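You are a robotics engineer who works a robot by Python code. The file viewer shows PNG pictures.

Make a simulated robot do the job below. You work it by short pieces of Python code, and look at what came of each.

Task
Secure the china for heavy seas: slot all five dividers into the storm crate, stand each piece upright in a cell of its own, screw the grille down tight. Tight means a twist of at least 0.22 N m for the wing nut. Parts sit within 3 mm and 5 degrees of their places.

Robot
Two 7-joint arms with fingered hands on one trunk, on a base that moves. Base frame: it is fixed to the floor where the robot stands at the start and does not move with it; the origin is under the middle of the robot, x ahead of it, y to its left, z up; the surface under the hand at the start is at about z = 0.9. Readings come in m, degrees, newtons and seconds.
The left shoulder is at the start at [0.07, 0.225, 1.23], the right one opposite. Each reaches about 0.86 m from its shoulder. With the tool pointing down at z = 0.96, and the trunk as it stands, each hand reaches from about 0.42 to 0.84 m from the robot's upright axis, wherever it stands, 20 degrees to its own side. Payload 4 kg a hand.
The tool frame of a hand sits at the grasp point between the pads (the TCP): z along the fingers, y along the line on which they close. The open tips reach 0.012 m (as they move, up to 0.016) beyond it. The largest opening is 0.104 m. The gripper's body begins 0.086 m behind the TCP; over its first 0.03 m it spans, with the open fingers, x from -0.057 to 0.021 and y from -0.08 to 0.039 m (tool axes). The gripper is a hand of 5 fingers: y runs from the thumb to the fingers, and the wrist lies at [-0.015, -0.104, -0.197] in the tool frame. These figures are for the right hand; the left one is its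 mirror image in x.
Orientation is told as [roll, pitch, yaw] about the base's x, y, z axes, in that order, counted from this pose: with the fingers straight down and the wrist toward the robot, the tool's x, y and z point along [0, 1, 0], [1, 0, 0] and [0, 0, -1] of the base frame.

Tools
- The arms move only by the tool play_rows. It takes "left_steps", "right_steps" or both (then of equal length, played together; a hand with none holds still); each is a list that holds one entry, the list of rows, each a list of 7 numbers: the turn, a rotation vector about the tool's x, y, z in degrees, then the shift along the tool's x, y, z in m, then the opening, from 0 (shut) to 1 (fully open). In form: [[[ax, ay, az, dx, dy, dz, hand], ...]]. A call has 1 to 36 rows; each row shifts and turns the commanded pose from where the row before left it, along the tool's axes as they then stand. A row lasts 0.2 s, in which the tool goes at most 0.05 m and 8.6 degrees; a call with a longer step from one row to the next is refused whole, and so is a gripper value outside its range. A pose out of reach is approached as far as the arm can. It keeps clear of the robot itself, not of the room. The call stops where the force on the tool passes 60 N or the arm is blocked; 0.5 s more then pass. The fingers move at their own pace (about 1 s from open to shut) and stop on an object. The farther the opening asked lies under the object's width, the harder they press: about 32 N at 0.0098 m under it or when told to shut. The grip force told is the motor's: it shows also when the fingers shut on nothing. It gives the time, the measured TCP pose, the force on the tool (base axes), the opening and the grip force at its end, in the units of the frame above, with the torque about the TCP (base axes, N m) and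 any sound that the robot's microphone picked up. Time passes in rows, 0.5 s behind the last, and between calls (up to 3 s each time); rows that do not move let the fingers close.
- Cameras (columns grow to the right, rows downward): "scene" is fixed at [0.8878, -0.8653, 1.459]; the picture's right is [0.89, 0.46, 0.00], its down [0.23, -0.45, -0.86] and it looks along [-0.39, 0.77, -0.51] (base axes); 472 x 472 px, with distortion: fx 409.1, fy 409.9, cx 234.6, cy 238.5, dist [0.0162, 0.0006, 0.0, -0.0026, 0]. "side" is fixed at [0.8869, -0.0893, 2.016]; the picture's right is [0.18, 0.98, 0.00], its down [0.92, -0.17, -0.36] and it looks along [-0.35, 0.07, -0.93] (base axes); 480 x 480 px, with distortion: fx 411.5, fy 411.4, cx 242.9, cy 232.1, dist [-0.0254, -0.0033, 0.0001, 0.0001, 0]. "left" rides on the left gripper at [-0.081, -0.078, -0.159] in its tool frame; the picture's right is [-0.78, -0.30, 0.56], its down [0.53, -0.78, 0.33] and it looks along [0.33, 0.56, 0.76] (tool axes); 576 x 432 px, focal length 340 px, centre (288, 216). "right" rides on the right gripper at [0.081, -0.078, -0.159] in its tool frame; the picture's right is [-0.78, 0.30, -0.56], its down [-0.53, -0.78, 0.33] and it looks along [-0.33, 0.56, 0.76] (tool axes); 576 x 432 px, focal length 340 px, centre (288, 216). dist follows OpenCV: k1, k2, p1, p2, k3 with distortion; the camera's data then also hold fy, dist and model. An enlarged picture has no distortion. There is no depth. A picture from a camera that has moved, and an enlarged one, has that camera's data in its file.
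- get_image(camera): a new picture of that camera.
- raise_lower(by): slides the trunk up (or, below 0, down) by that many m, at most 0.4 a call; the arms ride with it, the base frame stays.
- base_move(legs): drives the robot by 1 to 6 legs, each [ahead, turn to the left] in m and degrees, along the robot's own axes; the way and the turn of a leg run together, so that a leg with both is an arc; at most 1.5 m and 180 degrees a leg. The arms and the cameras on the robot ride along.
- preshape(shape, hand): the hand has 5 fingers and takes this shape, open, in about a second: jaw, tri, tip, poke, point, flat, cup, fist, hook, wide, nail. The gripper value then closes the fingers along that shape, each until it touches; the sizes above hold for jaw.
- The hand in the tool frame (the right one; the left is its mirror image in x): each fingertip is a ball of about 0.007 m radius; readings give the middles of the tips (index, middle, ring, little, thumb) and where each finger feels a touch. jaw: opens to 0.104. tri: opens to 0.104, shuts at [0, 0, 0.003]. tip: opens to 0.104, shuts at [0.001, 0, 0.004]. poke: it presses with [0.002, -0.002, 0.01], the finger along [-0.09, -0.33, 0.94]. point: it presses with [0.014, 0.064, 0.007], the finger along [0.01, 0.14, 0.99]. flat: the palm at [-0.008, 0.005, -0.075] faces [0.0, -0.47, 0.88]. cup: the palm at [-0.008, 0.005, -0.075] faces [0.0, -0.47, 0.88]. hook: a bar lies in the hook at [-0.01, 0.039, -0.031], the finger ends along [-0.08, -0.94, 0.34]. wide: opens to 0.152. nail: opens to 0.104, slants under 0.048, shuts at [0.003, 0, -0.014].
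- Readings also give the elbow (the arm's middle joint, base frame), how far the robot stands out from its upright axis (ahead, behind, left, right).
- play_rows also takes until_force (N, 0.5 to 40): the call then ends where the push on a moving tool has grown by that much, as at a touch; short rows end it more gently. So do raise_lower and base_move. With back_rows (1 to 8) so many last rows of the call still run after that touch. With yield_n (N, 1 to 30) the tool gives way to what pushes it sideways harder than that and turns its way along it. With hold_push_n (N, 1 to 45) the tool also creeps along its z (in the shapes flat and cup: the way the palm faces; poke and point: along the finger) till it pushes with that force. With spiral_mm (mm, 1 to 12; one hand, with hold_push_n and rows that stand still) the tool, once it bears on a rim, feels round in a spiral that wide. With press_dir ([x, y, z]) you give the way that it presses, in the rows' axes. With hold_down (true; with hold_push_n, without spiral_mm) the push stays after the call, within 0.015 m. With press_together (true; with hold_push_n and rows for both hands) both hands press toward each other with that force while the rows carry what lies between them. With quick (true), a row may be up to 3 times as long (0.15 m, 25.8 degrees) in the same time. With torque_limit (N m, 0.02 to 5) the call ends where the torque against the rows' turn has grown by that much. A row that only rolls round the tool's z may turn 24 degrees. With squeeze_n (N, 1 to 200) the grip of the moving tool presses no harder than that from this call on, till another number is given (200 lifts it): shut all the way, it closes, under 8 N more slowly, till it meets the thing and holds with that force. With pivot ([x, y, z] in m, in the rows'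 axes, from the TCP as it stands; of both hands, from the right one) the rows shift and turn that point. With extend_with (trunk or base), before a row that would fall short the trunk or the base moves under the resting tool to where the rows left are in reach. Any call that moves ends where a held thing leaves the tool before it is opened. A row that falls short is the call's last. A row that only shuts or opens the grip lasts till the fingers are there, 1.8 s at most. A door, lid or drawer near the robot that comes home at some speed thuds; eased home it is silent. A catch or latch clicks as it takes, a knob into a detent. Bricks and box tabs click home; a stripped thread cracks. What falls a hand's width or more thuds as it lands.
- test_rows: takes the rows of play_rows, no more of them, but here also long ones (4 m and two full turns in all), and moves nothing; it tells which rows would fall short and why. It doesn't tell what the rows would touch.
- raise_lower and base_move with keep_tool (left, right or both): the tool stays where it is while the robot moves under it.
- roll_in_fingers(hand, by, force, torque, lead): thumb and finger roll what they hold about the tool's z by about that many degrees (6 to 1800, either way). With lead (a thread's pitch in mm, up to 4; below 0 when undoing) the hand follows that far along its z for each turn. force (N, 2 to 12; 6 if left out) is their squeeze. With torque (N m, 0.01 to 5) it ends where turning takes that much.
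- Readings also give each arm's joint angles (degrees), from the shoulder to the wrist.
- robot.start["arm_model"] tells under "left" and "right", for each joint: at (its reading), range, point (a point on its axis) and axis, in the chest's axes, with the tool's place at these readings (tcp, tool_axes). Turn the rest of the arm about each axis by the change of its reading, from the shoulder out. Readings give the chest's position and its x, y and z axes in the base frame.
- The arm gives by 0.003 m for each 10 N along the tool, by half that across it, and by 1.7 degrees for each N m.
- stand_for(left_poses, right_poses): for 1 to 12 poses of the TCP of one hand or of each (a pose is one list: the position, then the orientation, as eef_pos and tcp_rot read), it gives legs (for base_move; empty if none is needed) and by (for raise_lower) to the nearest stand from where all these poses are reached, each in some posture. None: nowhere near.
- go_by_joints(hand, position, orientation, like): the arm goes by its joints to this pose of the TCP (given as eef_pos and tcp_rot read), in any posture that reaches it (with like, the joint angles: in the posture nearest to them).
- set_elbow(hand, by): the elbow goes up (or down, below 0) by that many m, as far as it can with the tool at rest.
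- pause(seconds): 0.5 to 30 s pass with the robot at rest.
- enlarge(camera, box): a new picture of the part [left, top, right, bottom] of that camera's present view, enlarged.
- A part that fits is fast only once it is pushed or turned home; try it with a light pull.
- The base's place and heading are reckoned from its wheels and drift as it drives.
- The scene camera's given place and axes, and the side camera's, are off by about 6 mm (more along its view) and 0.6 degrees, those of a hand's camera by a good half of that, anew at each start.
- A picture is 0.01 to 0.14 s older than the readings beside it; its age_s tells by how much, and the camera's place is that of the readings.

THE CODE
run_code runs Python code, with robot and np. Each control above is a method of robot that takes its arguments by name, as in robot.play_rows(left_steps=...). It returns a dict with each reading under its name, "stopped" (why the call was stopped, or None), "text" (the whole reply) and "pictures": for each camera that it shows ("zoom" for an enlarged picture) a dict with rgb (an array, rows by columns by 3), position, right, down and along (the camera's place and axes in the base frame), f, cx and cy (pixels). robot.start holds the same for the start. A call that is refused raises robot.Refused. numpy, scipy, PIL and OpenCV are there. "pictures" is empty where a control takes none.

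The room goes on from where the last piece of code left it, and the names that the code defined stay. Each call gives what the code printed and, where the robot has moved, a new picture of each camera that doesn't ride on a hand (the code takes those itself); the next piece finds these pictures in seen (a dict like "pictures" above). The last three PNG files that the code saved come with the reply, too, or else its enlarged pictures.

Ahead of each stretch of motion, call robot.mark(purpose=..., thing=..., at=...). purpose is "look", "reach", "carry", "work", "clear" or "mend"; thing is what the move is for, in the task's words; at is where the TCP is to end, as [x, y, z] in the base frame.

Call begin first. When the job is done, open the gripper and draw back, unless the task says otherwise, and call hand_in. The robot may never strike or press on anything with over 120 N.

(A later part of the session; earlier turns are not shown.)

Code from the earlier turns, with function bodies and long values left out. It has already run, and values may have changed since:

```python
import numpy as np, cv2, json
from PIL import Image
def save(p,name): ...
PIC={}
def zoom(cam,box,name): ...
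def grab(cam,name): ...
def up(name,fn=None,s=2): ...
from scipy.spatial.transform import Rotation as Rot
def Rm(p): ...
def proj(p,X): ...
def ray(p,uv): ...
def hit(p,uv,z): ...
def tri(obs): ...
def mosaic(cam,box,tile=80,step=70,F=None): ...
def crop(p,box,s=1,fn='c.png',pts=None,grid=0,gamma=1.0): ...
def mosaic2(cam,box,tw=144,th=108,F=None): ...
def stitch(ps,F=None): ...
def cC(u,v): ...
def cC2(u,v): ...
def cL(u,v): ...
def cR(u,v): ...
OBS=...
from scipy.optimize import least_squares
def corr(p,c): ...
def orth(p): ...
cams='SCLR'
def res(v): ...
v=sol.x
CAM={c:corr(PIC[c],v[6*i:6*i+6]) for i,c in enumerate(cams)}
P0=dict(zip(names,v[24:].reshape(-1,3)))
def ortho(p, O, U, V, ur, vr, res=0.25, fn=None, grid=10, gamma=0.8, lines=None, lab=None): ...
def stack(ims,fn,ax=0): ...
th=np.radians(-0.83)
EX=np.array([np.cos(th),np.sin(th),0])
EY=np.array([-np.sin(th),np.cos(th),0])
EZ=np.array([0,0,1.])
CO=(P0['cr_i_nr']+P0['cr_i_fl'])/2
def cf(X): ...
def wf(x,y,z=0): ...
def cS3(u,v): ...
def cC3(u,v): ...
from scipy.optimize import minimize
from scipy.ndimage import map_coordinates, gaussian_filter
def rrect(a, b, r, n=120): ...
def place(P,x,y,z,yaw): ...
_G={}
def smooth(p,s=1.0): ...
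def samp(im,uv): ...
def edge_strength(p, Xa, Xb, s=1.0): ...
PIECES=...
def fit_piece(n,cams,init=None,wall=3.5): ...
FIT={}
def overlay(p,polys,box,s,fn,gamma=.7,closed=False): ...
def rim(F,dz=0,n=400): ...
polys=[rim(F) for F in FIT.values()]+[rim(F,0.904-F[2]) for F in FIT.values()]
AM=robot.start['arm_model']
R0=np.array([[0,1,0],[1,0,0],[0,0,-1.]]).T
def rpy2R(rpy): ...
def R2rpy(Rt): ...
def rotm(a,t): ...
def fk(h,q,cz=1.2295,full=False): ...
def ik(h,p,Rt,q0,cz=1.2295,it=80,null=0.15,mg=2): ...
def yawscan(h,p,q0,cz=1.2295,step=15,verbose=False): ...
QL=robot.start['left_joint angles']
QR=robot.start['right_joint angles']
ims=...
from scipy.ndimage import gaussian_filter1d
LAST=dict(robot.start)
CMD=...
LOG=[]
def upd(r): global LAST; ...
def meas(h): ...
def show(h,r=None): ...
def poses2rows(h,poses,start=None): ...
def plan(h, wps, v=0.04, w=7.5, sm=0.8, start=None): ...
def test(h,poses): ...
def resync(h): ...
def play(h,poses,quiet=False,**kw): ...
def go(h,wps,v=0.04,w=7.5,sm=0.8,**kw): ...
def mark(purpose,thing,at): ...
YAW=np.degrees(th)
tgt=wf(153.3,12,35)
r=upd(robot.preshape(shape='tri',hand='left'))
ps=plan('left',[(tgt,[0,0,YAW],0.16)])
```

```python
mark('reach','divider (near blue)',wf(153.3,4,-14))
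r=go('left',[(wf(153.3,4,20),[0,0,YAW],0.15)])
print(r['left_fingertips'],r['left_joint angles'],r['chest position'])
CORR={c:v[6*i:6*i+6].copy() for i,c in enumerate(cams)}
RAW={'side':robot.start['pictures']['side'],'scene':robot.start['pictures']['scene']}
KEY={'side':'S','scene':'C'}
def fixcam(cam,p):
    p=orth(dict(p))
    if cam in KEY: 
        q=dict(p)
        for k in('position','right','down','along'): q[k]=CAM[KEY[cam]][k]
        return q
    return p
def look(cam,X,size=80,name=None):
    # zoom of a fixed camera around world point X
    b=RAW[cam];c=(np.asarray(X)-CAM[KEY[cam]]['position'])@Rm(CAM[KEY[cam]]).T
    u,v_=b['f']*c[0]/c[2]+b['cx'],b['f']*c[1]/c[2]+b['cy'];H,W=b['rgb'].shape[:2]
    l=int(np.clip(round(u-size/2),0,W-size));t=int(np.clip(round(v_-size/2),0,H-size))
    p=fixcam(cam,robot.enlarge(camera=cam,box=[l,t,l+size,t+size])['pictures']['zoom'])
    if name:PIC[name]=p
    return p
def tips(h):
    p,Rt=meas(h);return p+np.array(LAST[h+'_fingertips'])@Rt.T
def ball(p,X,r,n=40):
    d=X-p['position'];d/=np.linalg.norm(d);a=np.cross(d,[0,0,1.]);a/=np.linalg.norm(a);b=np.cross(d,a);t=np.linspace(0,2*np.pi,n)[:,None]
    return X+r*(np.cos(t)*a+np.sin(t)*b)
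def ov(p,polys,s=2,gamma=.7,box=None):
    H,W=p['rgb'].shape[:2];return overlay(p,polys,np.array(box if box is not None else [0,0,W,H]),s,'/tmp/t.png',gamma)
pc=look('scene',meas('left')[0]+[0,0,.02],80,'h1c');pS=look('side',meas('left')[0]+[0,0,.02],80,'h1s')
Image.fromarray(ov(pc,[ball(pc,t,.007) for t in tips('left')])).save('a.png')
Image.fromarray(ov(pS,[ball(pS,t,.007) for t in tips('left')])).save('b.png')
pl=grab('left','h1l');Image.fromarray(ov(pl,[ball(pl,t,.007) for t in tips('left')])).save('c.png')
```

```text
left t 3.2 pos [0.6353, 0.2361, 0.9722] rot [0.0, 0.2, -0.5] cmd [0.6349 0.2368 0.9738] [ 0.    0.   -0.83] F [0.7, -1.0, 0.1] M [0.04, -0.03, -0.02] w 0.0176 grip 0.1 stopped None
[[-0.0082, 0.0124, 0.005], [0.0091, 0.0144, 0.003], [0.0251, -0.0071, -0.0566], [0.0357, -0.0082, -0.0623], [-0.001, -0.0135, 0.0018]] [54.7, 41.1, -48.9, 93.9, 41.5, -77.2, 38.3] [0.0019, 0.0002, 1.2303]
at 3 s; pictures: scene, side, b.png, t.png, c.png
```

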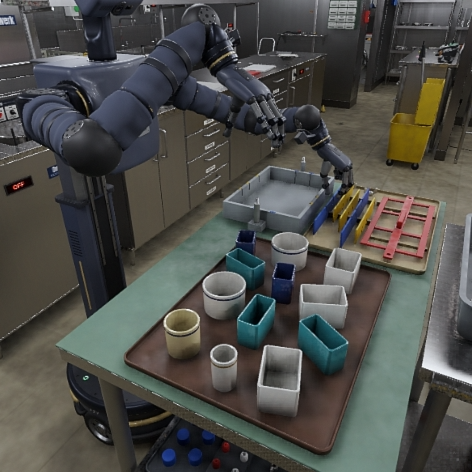

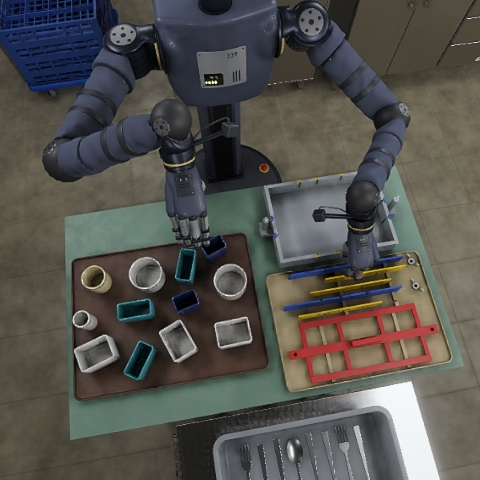

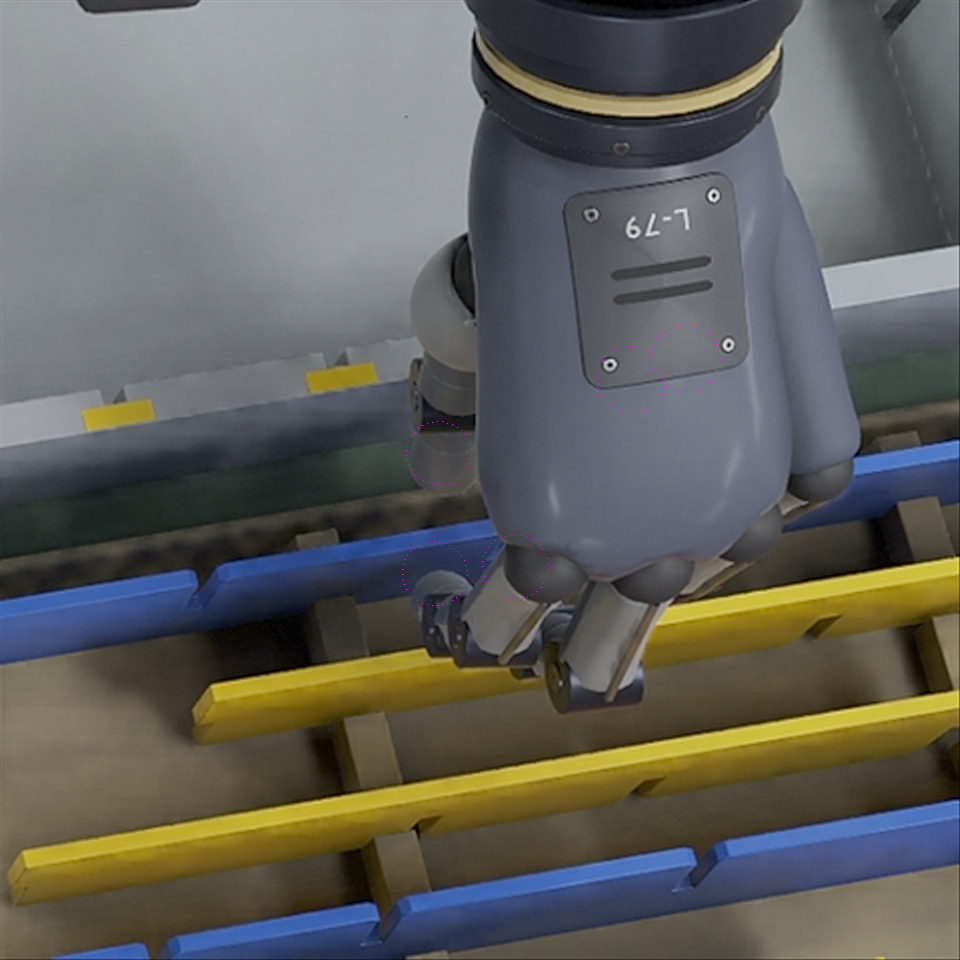

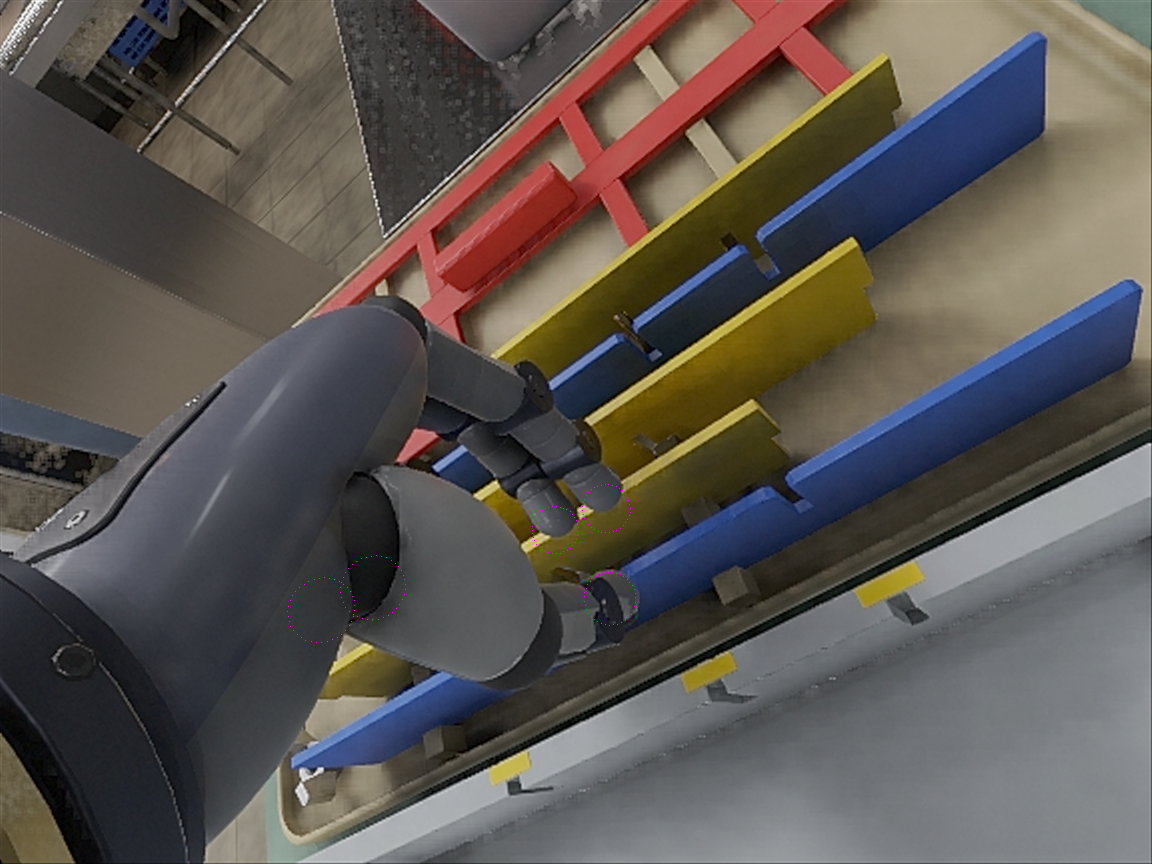

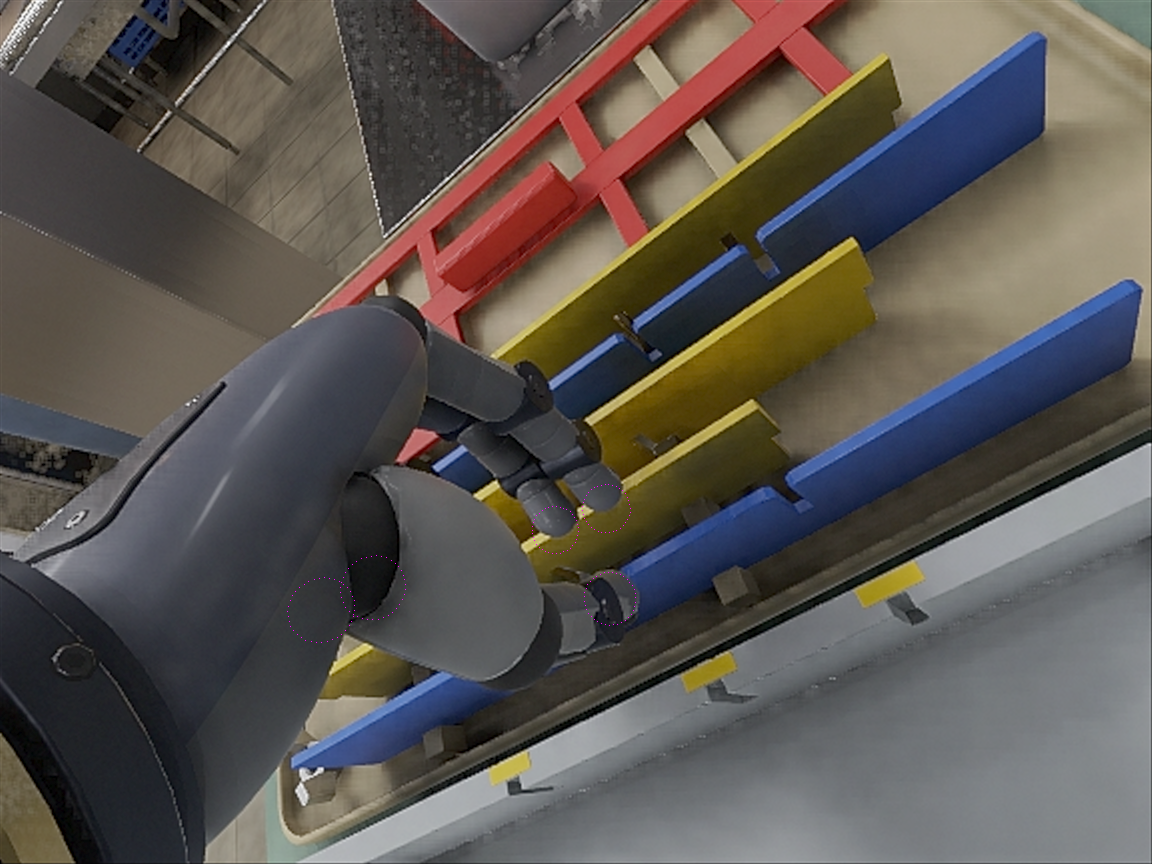

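```python
def crop(p,box,s=1,fn=None,pts=None,grid=0,gamma=1.0):
    l,t,r,b=[int(v) for v in box]
    M=np.array([[s,0,-l*s+0.0],[0,s,-t*s+0.0]],float)
    im=cv2.warpAffine(p['rgb'],M,(int((r-l)*s),int((b-t)*s)),flags=cv2.INTER_CUBIC)
    if gamma!=1: im=(255*(im/255.)**gamma).astype(np.uint8)
    if grid:
        for x in range((l//grid+1)*grid,r,grid):
            cv2.line(im,(int((x-l)*s),0),(int((x-l)*s),8),(255,255,0),1);cv2.putText(im,str(x),(int((x-l)*s)-12,20),0,0.4,(255,255,0),1)
        for y in range((t//grid+1)*grid,b,grid):
            cv2.line(im,(0,int((y-t)*s)),(8,int((y-t)*s)),(255,255,0),1);cv2.putText(im,str(y),(10,int((y-t)*s)+4),0,0.4,(255,255,0),1)
    if pts is not None:
        for u,v in np.asarray(pts).reshape(-1,2):
            cv2.drawMarker(im,(int(round((u-l)*s)),int(round((v-t)*s))),(255,0,255),0,9,1)
    if fn:Image.fromarray(im).save(fn)
    return im
def overlay(p,polys,box,s,fn=None,gamma=.7):
    box=np.array(box).astype(int);im=crop(p,box,s,None,gamma=gamma)
    for Q in polys:
        uv=(proj(p,Q)-box[:2])*s
        for u,v in uv:
            if 1<=u<im.shape[1]-2 and 1<=v<im.shape[0]-2: cv2.circle(im,(int(u*16),int(v*16)),10,(255,0,255),-1,cv2.LINE_AA,4)
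    if fn:Image.fromarray(im).save(fn)
    return im
def ov(p,polys,s=2,gamma=.7,box=None,fn=None):
    H,W=p['rgb'].shape[:2];return overlay(p,polys,box if box is not None else [0,0,W,H],s,fn,gamma)
r=robot.get_image(camera='left');print(r['text']);print({k:v for k,v in r['pictures']['left'].items() if k!='rgb'})
pc=look('scene',meas('left')[0]+[0,0,.02],60,'h1c')
ov(pc,[ball(pc,t,.007) for t in tips('left')],fn='a.png',gamma=.55)
PIC['L1']=orth(mosaic2('left',[120,0,576,432]))
crop(PIC['L1'],[0,0,1824,1728],0.75,'b.png',grid=100,gamma=.7);
```

```text
taken
{'position': array([0.5563, 0.1567, 1.1315]), 'right': array([-0.3064, -0.7717, -0.5573]), 'down': array([-0.7719,  0.5441, -0.3289]), 'along': array([ 0.557 ,  0.3294, -0.7624]), 'f': 340.4, 'cx': 288.0, 'cy': 216.0, 'age_s': 0.137}
at 3 s; pictures: a.png, b.png
```

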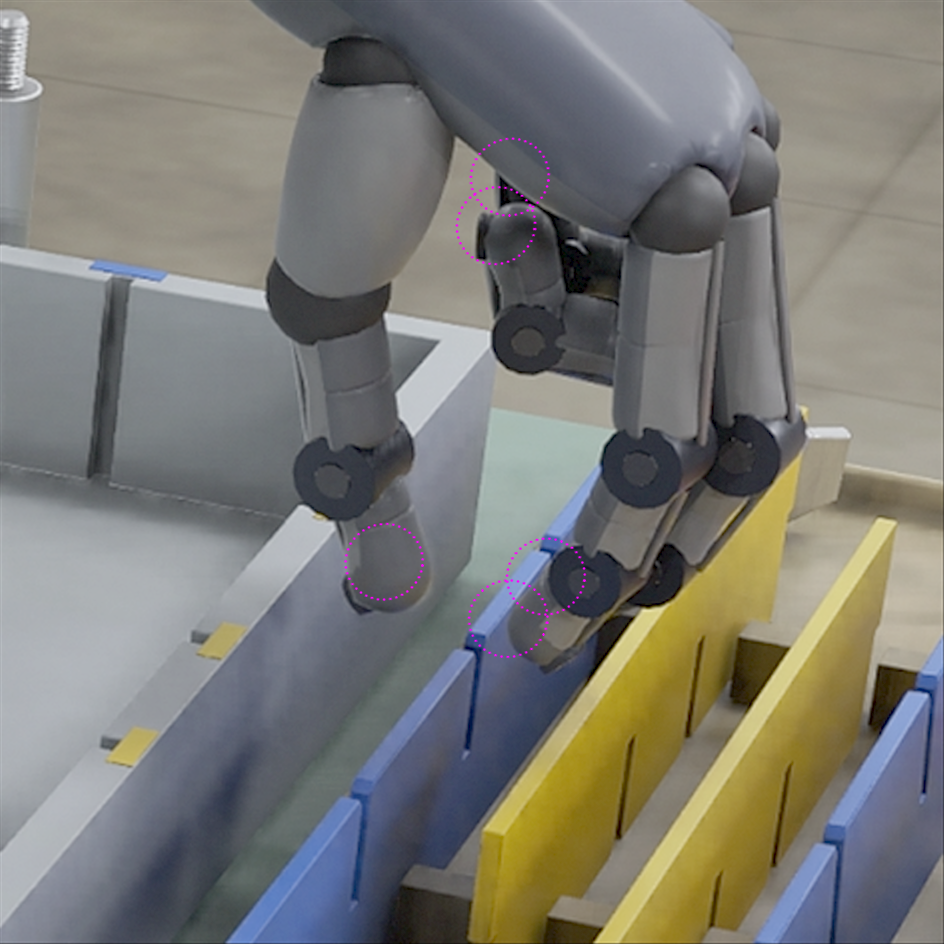

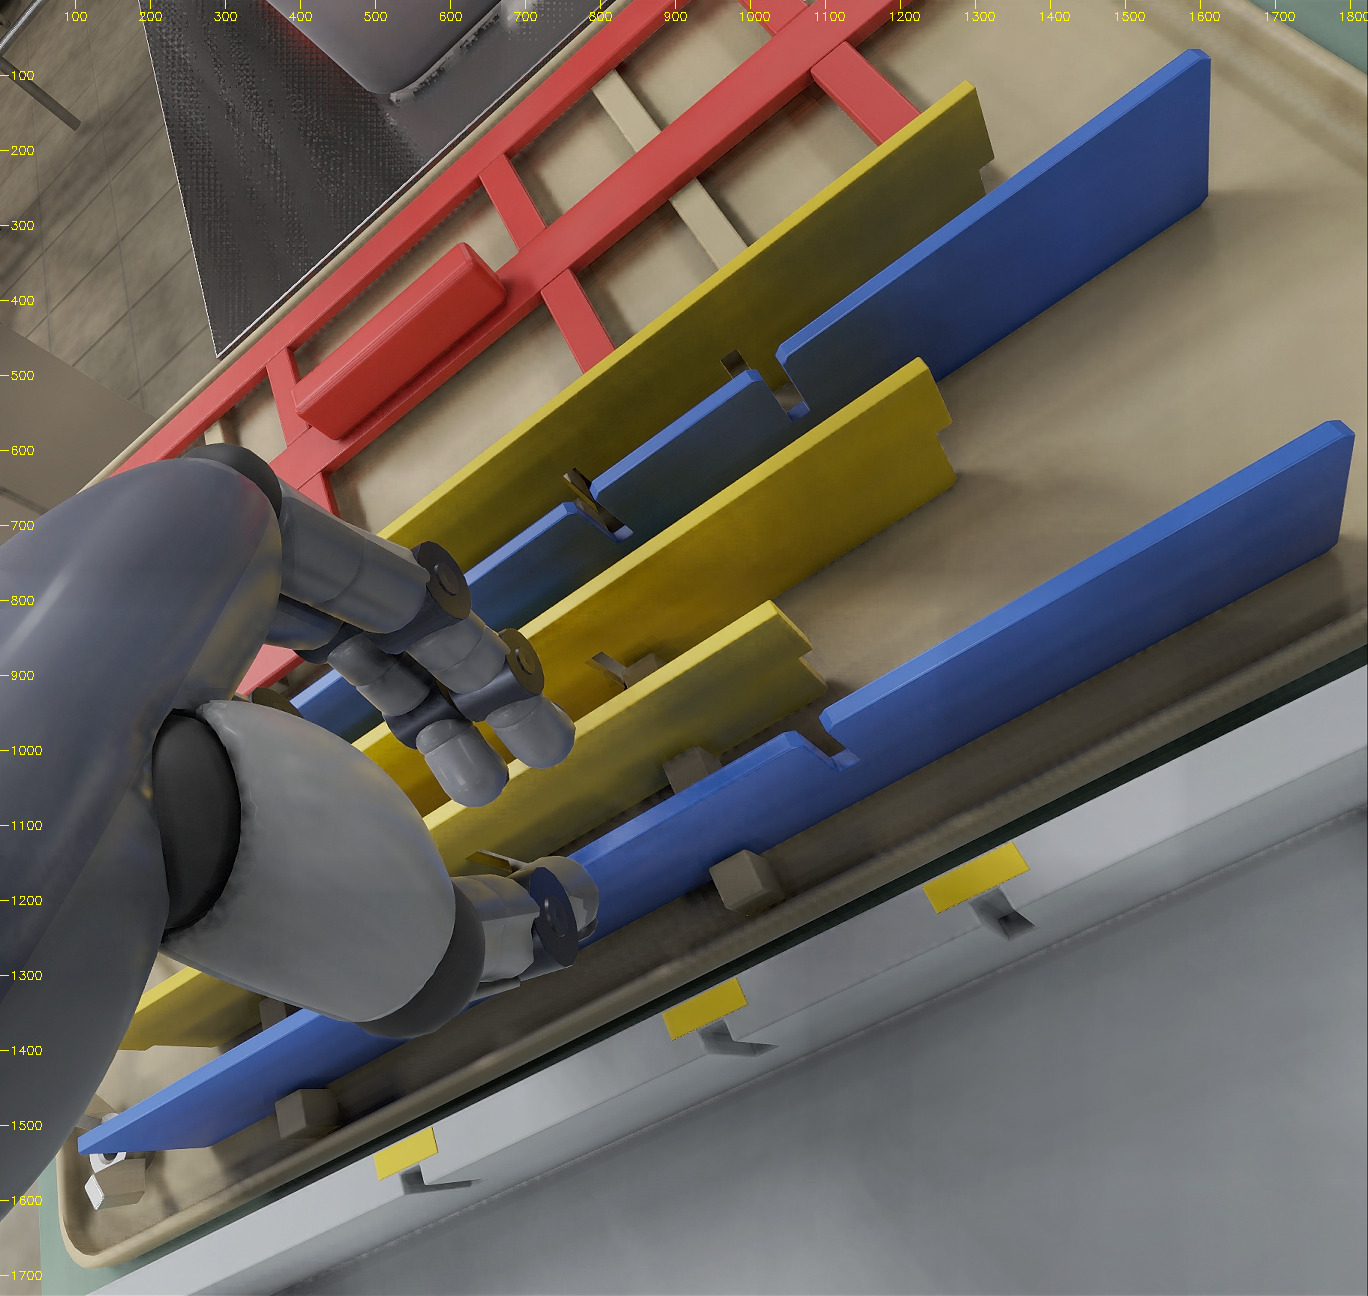

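```python
def seg(a,b,step=3.0,trim=1.0):
    a=np.array(a,float);b=np.array(b,float);Ln=np.linalg.norm(b-a);n=max(2,int((Ln-2*trim)/step)+1)
    t=np.linspace(trim,Ln-trim,n)[:,None];d=(b-a)/Ln;return np.c_[a+t*d,np.tile(d,(n,1))]
def rect(x0,x1,y0,y1,z=0,step=3.,trim=1.):
    c=[(x0,y0,z),(x1,y0,z),(x1,y1,z),(x0,y1,z)];return np.concatenate([seg(c[i],c[(i+1)%4],step,trim) for i in range(4)])
CR=[rect(-118,118,-166,166,0,4),rect(-108,108,-156,156,0,4)]
for y in(-62,-10,62):
    for s in(1,-1): CR+=[seg((s*112.5,y-8,.2),(s*117.5,y-8,.2),.8),seg((s*112.5,y+8,.2),(s*117.5,y+8,.2),.8),seg((s*108,y-2.5,0),(s*112,y-2.5,0),.8),seg((s*108,y+2.5,0),(s*112,y+2.5,0),.8)]
for x in(-14,38):
    for s in(1,-1): CR+=[seg((x-8,s*160.5,.2),(x-8,s*165.5,.2),.8),seg((x+8,s*160.5,.2),(x+8,s*165.5,.2),.8),seg((x-2.5,s*156,0),(x-2.5,s*160,0),.8),seg((x+2.5,s*156,0),(x+2.5,s*160,0),.8)]
CR=np.concatenate(CR)
RC=np.array([EX,EY,EZ])
def toW(E): return CO+E[:,:3]@RC/1000,E[:,3:]@RC
def search(p,X,T,rng,im=None,pol=None,thr=0.025,s=1.0):
    uv=proj(p,X);t=proj(p,X+T*1e-3)-uv;t/=np.linalg.norm(t,axis=1,keepdims=True);n=np.c_[-t[:,1],t[:,0]]
    H,W=p['rgb'].shape[:2];ok=(uv[:,0]>rng+3)&(uv[:,0]<W-rng-4)&(uv[:,1]>rng+3)&(uv[:,1]<H-rng-4)&((X-p['position'])@p['along']>0.02)
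    if pol is not None: n=n*np.sign(((proj(p,X+pol*1e-3)-uv)*n).sum(1))[:,None]
    ds=np.arange(-rng-1,rng+1.01,.5);I=smooth(p,s) if im is None else im
    pr=0
    for k in(-1.5,0,1.5):
        q=(uv[:,None]+ds[None,:,None]*n[:,None]+k*t[:,None]).astype(np.float32)
        a=cv2.remap(I,q[...,0],q[...,1],cv2.INTER_LINEAR);pr=pr+(a if a.ndim==3 else a[...,None])/3
    d=pr[:,4:]-pr[:,:-4];g=np.linalg.norm(d,axis=2) if pol is None else -d[...,0];dd=ds[2:-2]
    i=(g*np.exp(-.5*(dd/(rng*1.0))**2)).argmax(1);ar=np.arange(len(X))
    for _ in range(3):
        i=np.clip(i,1,len(dd)-2);i=i+(g[ar,i+1]>g[ar,i])*1-((g[ar,i-1]>g[ar,i])&~(g[ar,i+1]>g[ar,i]))*1
    ok&=(i>0)&(i<len(dd)-1);i=np.clip(i,1,len(dd)-2);a,b,c=g[ar,i-1],g[ar,i],g[ar,i+1]
    off=dd[i]+.5*np.clip(.5*(a-c)/(a-2*b+c-1e-9),-1,1);ok&=b>thr
    return ok,uv+off[:,None]*n,n
def handcam(p,he,ro=np.zeros(4)):
    # he: correction in camera frame (3 m, 3 rad); ro: robot->vision offset (x,y,z,yaw about the crate centre)
    M=Rm(p);Rz=rotm([0,0,1],ro[3]);q=dict(p);pos=p['position']+he[:3]@M;M2=Rot.from_rotvec(he[3:]).as_matrix().T@M@Rz.T
    q['position']=CO+Rz@(pos-CO)+ro[:3];q['right'],q['down'],q['along']=M2;return q
def pnp_edges(p,X,T,rngs=(25,12,6,3,3),sig=(.004,.01)):
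    c=np.zeros(6)
    for rng in rngs:
        ok,m,n=search(corr(p,c),X,T,rng,s=max(1,rng/8))
        f=lambda c:np.r_[((proj(corr(p,c),X[ok])-m[ok])*n[ok]).sum(1),c[:3]/sig[0],c[3:]/sig[1]]
        so=least_squares(f,c,loss='cauchy',f_scale=max(.5,rng/6),x_scale=[1e-3]*6);c=so.x
    rr=f(c)[:-6];inl=np.abs(rr)<1.5
    return c,(X[ok][inl],m[ok][inl],n[ok][inl]),(inl.sum(),rr[inl].std())
PIC['S1']=fixcam('side',mosaic('side',[250,160,410,275]))
XC,TC=toW(CR)
EO={}
for k,p in(('S',CAM['S']),('S1',PIC['S1']),('C',CAM['C']),('L',CAM['L']),('R',CAM['R'])):
    c,EO[k],st=pnp_edges(p,XC,TC,(5,3,3),(.001,.002));print(k,c[:3]*1000,np.degrees(c[3:]),st)
def c1(u,v): return (u/.75,v/.75)
OBS1={'yf1':c1(976,877),'yf2':c1(704,1008),'yf3':c1(406,1153),'Y3r':c1(971,84),'Y2r':c1(924,362),'Y1r':c1(776,604),'B1r':c1(1346,427),'B2r':c1(1202,53),'B1l':c1(79,1145)}
for n,uv in OBS1.items(): OBS[n]['L1']=uv
f=lambda c:np.r_[np.concatenate([proj(corr(PIC['L1'],c),P0[n])-uv for n,uv in OBS1.items()])/2,c[:3]/.004,c[3:]/.01]
c=least_squares(f,np.zeros(6),loss='soft_l1').x;print(c[:3]*1000,np.degrees(c[3:]),f(c).round(1))
CAM['L1']=corr(PIC['L1'],c)
c,EO['L1'],st=pnp_edges(CAM['L1'],XC,TC,(5,3,3),(.001,.002));print(c[:3]*1000,np.degrees(c[3:]),st)
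ov(CAM['L1'],[XC],.75,fn='a.png');ov(PIC['S1'],[XC],1.3,fn='b.png');
```

```text
S [-1.5918 -3.9434  2.0636] [ 0.1454 -0.0946 -0.1194] (np.int64(628), np.float64(0.3545529096968787))
S1 [-0.7913 -5.5577  0.378 ] [ 0.2319 -0.0277 -0.1458] (np.int64(562), np.float64(0.3690221173710446))
C [ 0.1013 -2.7791  0.471 ] [ 0.0282  0.0207 -0.0518] (np.int64(652), np.float64(0.24178227401488436))
L [-0.1766  0.1094  0.4948] [-0.0019 -0.0381 -0.0534] (np.int64(239), np.float64(0.5153660024200964))
R [ 0.2893 -0.3291  0.1735] [-0.0187 -0.0592 -0.0052] (np.int64(23), np.float64(0.5191894614278527))
[-0.7205 -0.87    4.1896] [-0.1644  0.087   0.3089] [-0.7  0.3  0.3  1.1  0.5 -0.2 -0.   0.2  0.4  0.   0.5  0.4 -0.1 -2.6 -0.2 -0.1 -0.7 -0.6 -0.2 -0.2  1.  -0.3  0.2  0.5]
[ 0.241  -0.0857 -0.2676] [ 0.0031 -0.0237 -0.0795] (np.int64(128), np.float64(0.3975522297497444))
at 3 s; pictures: a.png, b.png
```

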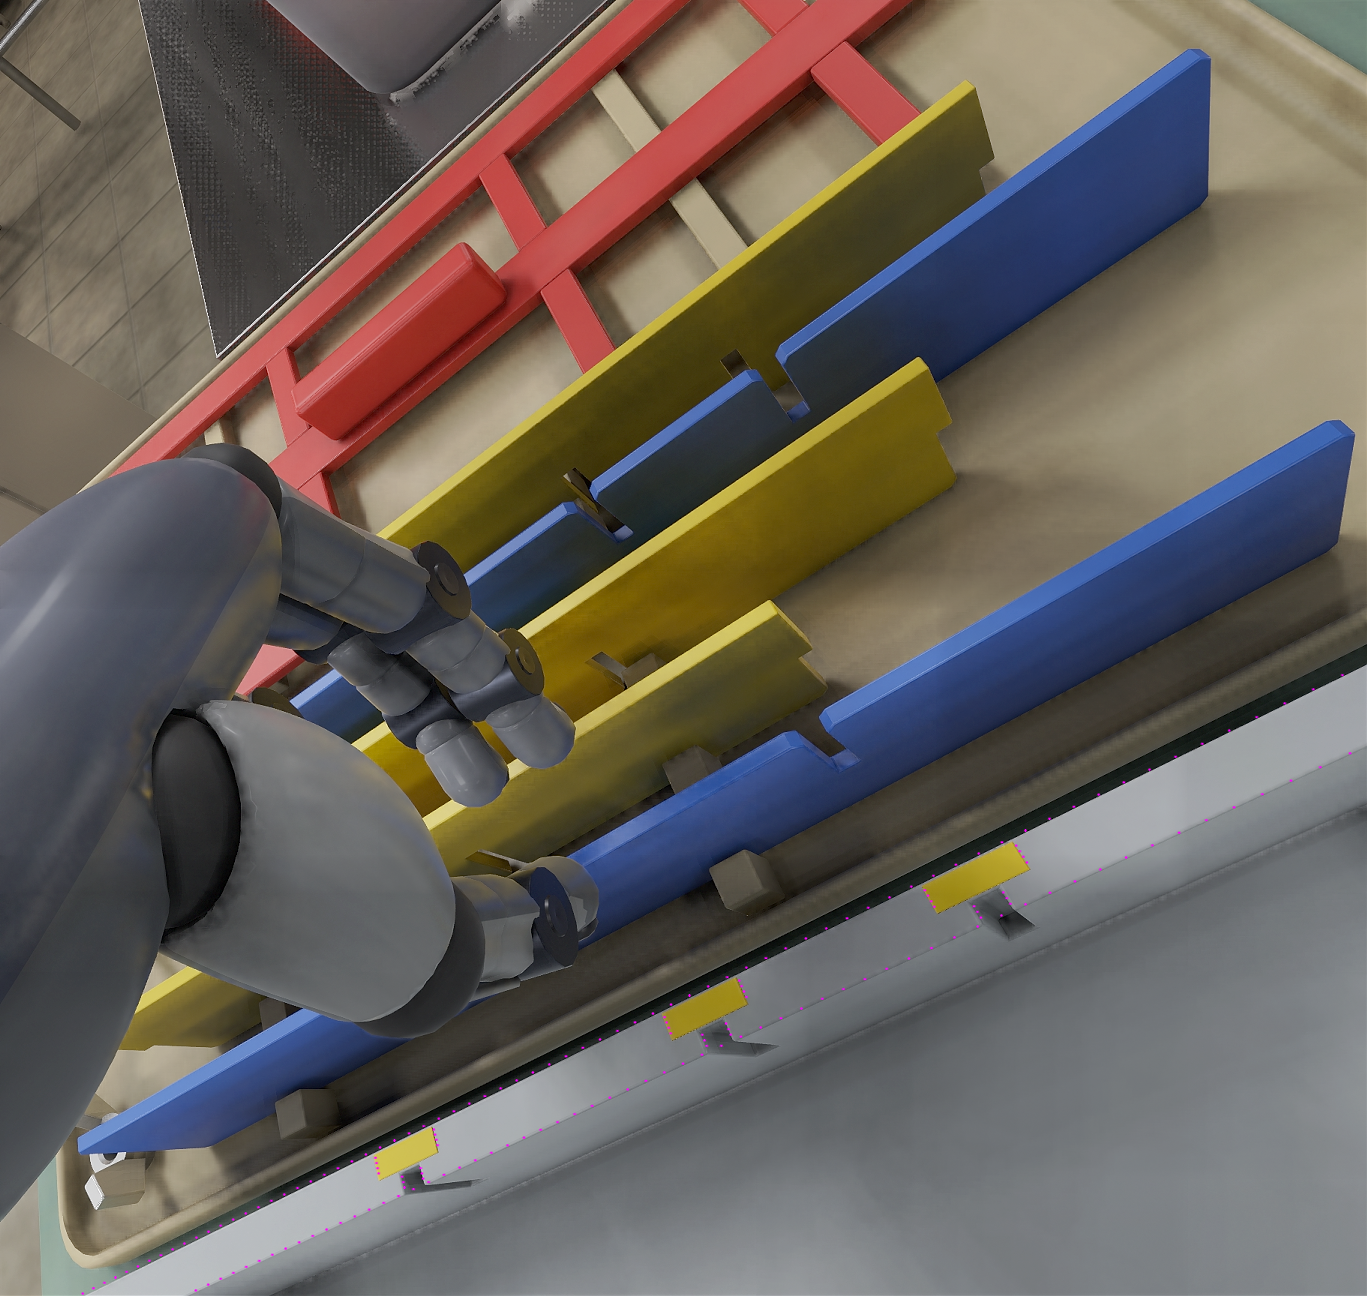

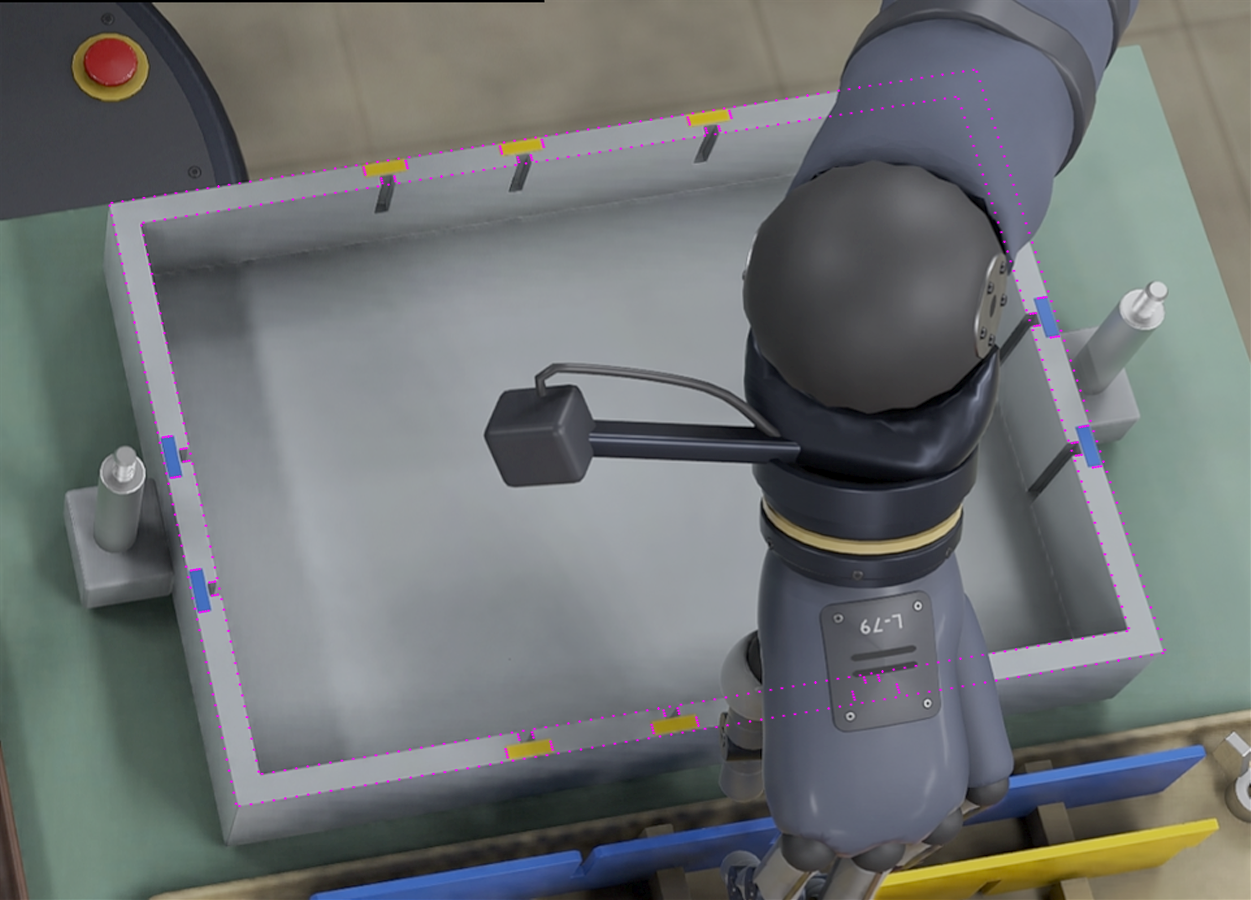

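```python
DIM={'cream':(31,31,66),'small':(21,21,68),'big1':(43,43,60),'big2':(43,43,60),'w1':(43,31,58),'w2':(43,31,58),'w3':(43,31,58),'t1':(43,21,58),'t2':(43,21,58),'t3':(43,21,58),'b1':(31,21,62),'b2':(31,21,62)}
def rim_model(n,p,x,y,z,yaw,wall=3.0):
    a,b,_=DIM[n];rnd=a==b;Xs=[];Ts=[];Ps=[]
    for off in(0,wall):
        P,N=rrect(a-off,b-off,a-off if rnd else 7-off,160);Xs.append(P);Ts.append(N);Ps.append(np.full(len(P),off))
    P=np.concatenate(Xs);N=np.concatenate(Ts);off=np.concatenate(Ps)
    Xw=place(P,x,y,z,np.radians(yaw));Nw=(place(P+N,x,y,z,np.radians(yaw))-Xw)*1000
    dd=((p['position']-Xw)*Nw).sum(1);keep=np.where(off==0,dd<0,dd>0)
    return P[keep],N[keep]
def rim_obs(n,p,F,rng):
    x,y,z,yaw=F[:4];P,N=rim_model(n,p,x,y,z,yaw);Xw=place(P,x,y,z,np.radians(yaw));T=(place(P+N[:,::-1]*[-1,1],x,y,z,np.radians(yaw))-Xw)*1000
    ok,m,nn=search(p,Xw,T,rng,thr=0.04);return P[ok],m[ok],nn[ok]
RO={}
for n in FIT:
    for c in 'SCR':
        if c=='R' and n in('w1','small','t2','big1','t1'):continue
        F=list(FIT[n])
        for rng in(5,3):
            P,m,nn=rim_obs(n,CAM[c],F,rng)
            f=lambda d:((proj(CAM[c],place(P,F[0]+d[0]/1e3,F[1]+d[1]/1e3,F[2],np.radians(F[3]+d[2])))-m)*nn).sum(1)
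            d=least_squares(lambda d:np.r_[f(d),d[2]*.3],np.zeros(3),loss='cauchy',f_scale=.8).x;F[0]+=d[0]/1e3;F[1]+=d[1]/1e3;F[3]+=d[2]
        OBS.setdefault('p_'+n,{})[c]=proj(CAM[c],F[:3]);RO[n,c]=F[3]
    P0['p_'+n]=np.array(FIT[n][:3])
names=list(OBS);orth(PIC['L1'])
def unpack(v):
    cs={'S':corr(PIC['S'],v[0:6]),'C':corr(PIC['C'],v[6:12])};ro=v[24:28]
    cs['L']=corr(handcam(PIC['L'],v[12:18],ro),v[28:34]);cs['L1']=corr(handcam(PIC['L1'],v[12:18],ro),v[34:40]);cs['R']=handcam(PIC['R'],v[18:24],ro)
    return cs,v[40:].reshape(-1,3)
S1cam=lambda cs:{**PIC['S1'],**{k:cs['S'][k] for k in('position','right','down','along')}}
def res2(v):
    cs,X=unpack(v);cs['S1']=S1cam(cs);out=[v[0:3]/.005,v[3:6]/.008,v[6:9]/.005,v[9:12]/.008,v[12:15]/.002,v[15:18]/.004,v[18:21]/.002,v[21:24]/.004,v[24:27]/.004,v[27:28]/.004,v[28:31]/.0003,v[31:34]/.001,v[34:37]/.0003,v[37:40]/.001]
    for n,x in zip(names,X):
        for c,uv in OBS[n].items(): out.append((proj(cs[c],x)-uv)/(0.7 if n.startswith('p_') else 1.5 if c!='L1' else 3))
    for grp in (('cr_','yn','yf','br'),('g',),('B','Y')):
        z=np.array([x[2] for n,x in zip(names,X) if n.startswith(grp)]);out.append((z-z.mean())/.0005)
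    z=np.array([x[2]-DIM[n[2:]][2]/1000 for n,x in zip(names,X) if n.startswith('p_')]);out.append((z-z.mean())/.0007)
    for c,(Xe,m,nn) in EO.items(): out.append(((proj(cs[c],Xe)-m)*nn).sum(1)/1.5)
    return np.concatenate(out)
v0=np.r_[CORR['S'],CORR['C'],np.zeros(28),np.array([P0[n] for n in names]).ravel()]
sol=least_squares(res2,v0,loss='soft_l1',x_scale=1e-3);vb=sol.x;cs,Xb=unpack(vb)
for k,a in(('S',0),('C',6),('heL',12),('heR',18),('dL',28),('dL1',34)):print(k,vb[a:a+3]*1000,np.degrees(vb[a+3:a+6]))
print('robot offset',vb[24:27]*1000,np.degrees(vb[27]))
CAM.update(cs);P0=dict(zip(names,Xb));HE={'left':vb[12:18].copy(),'right':vb[18:24].copy()};ROFF=vb[24:28].copy()
for n in names:
    if n[0] in 'pBYng':print(n,P0[n],cf(P0[n]).round(1),{c:np.round(proj(CAM[c],P0[n])-uv,1).tolist() for c,uv in OBS[n].items()},[round(RO[n[2:],c],1) for c in 'SCR' if (n[2:],c) in RO])
```

```text
S [ 2.4357 -0.2635 -0.1264] [-0.0535 -0.1301 -0.1645]
C [-4.9047 -7.4422  0.7743] [ 0.1709  0.2263 -0.1658]
heL [ 0.1332 -0.3453 -4.032 ] [ 0.0356 -0.0971 -0.1233]
heR [-1.54   -1.0769  1.4421] [-0.0508  0.1571 -0.0617]
dL [-0.118   0.1275 -0.0287] [ 0.0672  0.0125 -0.0667]
dL1 [ 0.0955 -0.1562  0.0607] [-0.0677 -0.0199  0.0972]
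robot offset [0.7669 0.4904 0.4876] 0.04082140881227063
gh_r [0.8334 0.0573 0.9156] [ 354.3 -172.6  -38.2] {'S': [0.0, 0.2], 'C': [0.2, 0.5], 'L': [0.7, 1.1], 'R': [0.1, -0.5]} []
gh_l [0.8387 0.4277 0.9155] [354.3 197.8 -38.3] {'S': [0.3, -0.0], 'C': [-0.2, 0.8]} []
g_nr [0.7581 0.0839 0.9151] [ 278.7 -147.2  -38.7] {'S': [-0.6, -0.0], 'C': [0.4, -1.3]} []
g_nl [0.7628 0.4026 0.9154] [278.7 171.6 -38.4] {'S': [-1.6, 0.5], 'C': [-0.0, 0.1], 'L': [-1.5, 0.5]} []
g_fl [0.9138 0.4012 0.9153] [429.7 172.4 -38.5] {'S': [-0.1, -0.1], 'C': [-0.8, 0.8], 'L': [-1.4, -0.7]} []
g_fr [0.9093 0.0816 0.9152] [ 429.9 -147.2  -38.6] {'S': [1.0, 0.6], 'C': [-0.4, -0.6], 'L': [1.4, -0.1], 'R': [0.1, -0.3]} []
nut1 [0.6483 0.4354 0.9128] [163.7 202.7 -41. ] {'S': [0.3, -0.2], 'L': [0.3, -0.1]} [np.float64(-33.7), np.float64(-33.6)]
nut2 [0.7181 0.4244 0.9133] [233.7 192.7 -40.5] {'S': [-0.3, 0.7], 'L': [-1.0, -0.1], 'C': [-1.7, 0.2]} [np.float64(89.4), np.float64(89.4)]
B1r [0.6327 0.0864 0.9489] [ 153.3 -146.4   -4.9] {'S': [1.8, 1.3], 'C': [-1.3, 2.3], 'L': [-0.5, -0.6], 'R': [-3.7, 2.7], 'L1': [0.2, -3.4]} []
B1l [0.6381 0.4032 0.9486] [154.1 170.4  -5.2] {'S': [-1.2, 0.7], 'C': [0.5, -0.5], 'L': [0.0, 0.5], 'L1': [-1.4, 0.2]} []
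Y1r [0.6612 0.1766 0.9489] [180.4 -55.9  -4.9] {'S': [2.0, 0.9], 'C': [0.2, 0.2], 'L': [0.9, 0.1], 'L1': [0.5, 0.8]} []
Y1l [0.6646 0.3989 0.9487] [180.6 166.5  -5.1] {'S': [-0.3, 0.1], 'C': [0.4, -0.5], 'L': [0.1, 0.2]} []
Y2r [0.6901 0.1265 0.9488] [ 210.1 -105.5   -5. ] {'S': [1.2, 0.8], 'C': [0.2, -0.1], 'L': [-0.2, -0.1], 'R': [-0.4, 1.3], 'L1': [0.8, -0.6]} []
Y2l [0.6935 0.3487 0.9487] [210.3 116.7  -5.1] {'S': [-0.5, 0.0], 'C': [0.4, -0.4], 'L': [-0.2, 0.2]} []
B2r [0.7132 0.0544 0.9484] [ 234.2 -177.3   -5.4] {'S': [1.6, 1.2], 'C': [-0.5, -1.5], 'L': [-0.1, -0.6], 'R': [-0.7, 1.6], 'L1': [-0.0, -1.4]} []
B2l [0.7177 0.3711 0.9486] [234.1 139.4  -5.2] {'S': [-0.6, 0.0], 'C': [0.2, -0.5], 'L': [-0.4, 0.1]} []
Y3r [0.7445 0.0836 0.9488] [ 265.1 -147.7   -5. ] {'S': [2.2, 0.3], 'C': [1.2, -0.2], 'L': [0.4, -0.3], 'R': [-0.5, 2.2], 'L1': [0.3, 0.0]} []
Y3l [0.7476 0.3056 0.9487] [265.   74.4  -5.1] {'S': [-0.4, 0.6], 'C': [0.4, -0.9], 'L': [0.3, 0.7]} []
p_cream [ 0.5488 -0.4258  0.9715] [  76.8 -659.8   17.7] {'S': [0.2, 0.1], 'C': [0.0, 0.2], 'R': [-0.0, 0.1]} [np.float64(0.0), np.float64(0.0), np.float64(-2.5)]
p_small [ 0.6527 -0.4622  0.9726] [ 181.2 -694.7   18.8] {'S': [0.0, 0.0], 'C': [-0.0, -0.0]} [np.float64(0.0), np.float64(0.0)]
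p_big1 [ 0.5606 -0.2906  0.9653] [  86.6 -524.5   11.5] {'S': [0.2, 0.1], 'C': [-0.1, 0.1]} [np.float64(0.0), np.float64(0.0)]
p_big2 [ 0.6204 -0.0738  0.9653] [ 143.3 -306.8   11.5] {'S': [0.1, 0.5], 'C': [0.2, -0.1], 'R': [-0.1, 0.5]} [np.float64(0.0), np.float64(0.0), np.float64(-0.0)]
p_w1 [ 0.7412 -0.4381  0.9625] [ 269.4 -669.4    8.7] {'S': [0.1, 0.4], 'C': [-0.2, -0.1]} [np.float64(106.3), np.float64(106.3)]
p_w2 [ 0.7482 -0.2305  0.9625] [ 273.3 -461.7    8.7] {'S': [0.5, -0.2], 'C': [0.1, 0.1], 'R': [0.5, 0.2]} [np.float64(21.4), np.float64(21.4), np.float64(21.1)]
p_w3 [ 0.7534 -0.0898  0.9625] [ 276.5 -320.8    8.7] {'S': [-0.3, -0.0], 'C': [-0.0, -0.0], 'R': [-0.1, -0.2]} [np.float64(91.3), np.float64(91.2), np.float64(91.2)]
p_t1 [ 0.7775 -0.3309  0.9624] [ 304.1 -561.6    8.6] {'S': [-0.1, -0.3], 'C': [0.2, -0.0]} [np.float64(-33.7), np.float64(-33.6)]
p_t2 [ 0.6508 -0.3298  0.9624] [ 177.3 -562.3    8.6] {'S': [-0.1, -0.1], 'C': [0.1, -0.0]} [np.float64(89.4), np.float64(89.4)]
p_t3 [ 0.5561 -0.1837  0.9624] [  80.6 -417.6    8.6] {'S': [-0.3, -0.1], 'C': [0.2, -0.1], 'R': [-0.1, -0.0]} [np.float64(-18.2), np.float64(-18.0), np.float64(-18.2)]
p_b1 [ 0.5191 -0.1016  0.9666] [  42.4 -336.    12.8] {'S': [0.7, 0.6], 'C': [-5.9, -0.2], 'R': [0.1, -0.1]} [np.float64(108.6), np.float64(108.9), np.float64(108.7)]
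p_b2 [ 0.6534 -0.1965  0.9663] [ 178.1 -429.    12.5] {'S': [-0.3, -0.0], 'C': [-0.4, -0.1], 'R': [-0.1, -0.6]} [np.float64(103.3), np.float64(103.2), np.float64(102.8)]
at 3 s; pictures: none, as the robot has not moved
```

```python
def hcam(h,p): return handcam(orth(dict(p)),HE[h],ROFF)
def W2R(X): return np.asarray(X)-ROFF[:3]      # vision frame -> robot readings
def tipsV(h): return tips(h)+ROFF[:3]
def hzoom(h,X,w=144,full=None):
    p=hcam(h,full or robot.get_image(camera=h)['pictures'][h]);u,v_=proj(p,X);hh=w*3//4
    l=int(np.clip(u-w/2,0,576-w));t=int(np.clip(v_-hh/2,0,432-hh))
    return hcam(h,robot.enlarge(camera=h,box=[l,t,l+w,t+hh])['pictures']['zoom'])
resync('left')
r=go('left',[(W2R(wf(153.7-1,4,9)),[0,0,YAW],0.10)],v=0.008)
print(r['left_fingertips']);print(cf(tipsV('left')))
pc=look('scene',meas('left')[0]+[0,0,.0],50,'h2c')
ov(pc,[ball(pc,t,.007) for t in tipsV('left')],fn='a.png',gamma=.55)
pl=hzoom('left',meas('left')[0]);ov(pl,[ball(pl,t,.007) for t in tipsV('left')],fn='b.png',gamma=.55);
```

```text
left t 4.5 pos [0.633, 0.2382, 0.9632] rot [0.0, 0.1, -1.0] cmd [0.6336 0.2363 0.9623] [ 0.    0.   -0.83] F [-0.2, 0.8, -0.2] M [-0.02, 0.02, -0.02] w 0.0119 grip 0.0 stopped None
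[[-0.0086, 0.0106, 0.0036], [0.0091, 0.0121, 0.004], [0.0246, -0.0063, -0.0547], [0.0377, -0.0079, -0.0622], [-0.0001, -0.0131, 0.0018]]
[[162.672   -2.7881   6.2691]
 [164.2238  14.9074   5.8664]
 [145.9724  30.4616  64.5985]
 [144.4243  43.5663  72.1012]
 [139.0005   5.7822   8.1104]]
at 4 s; pictures: scene, side, a.png, b.png
```

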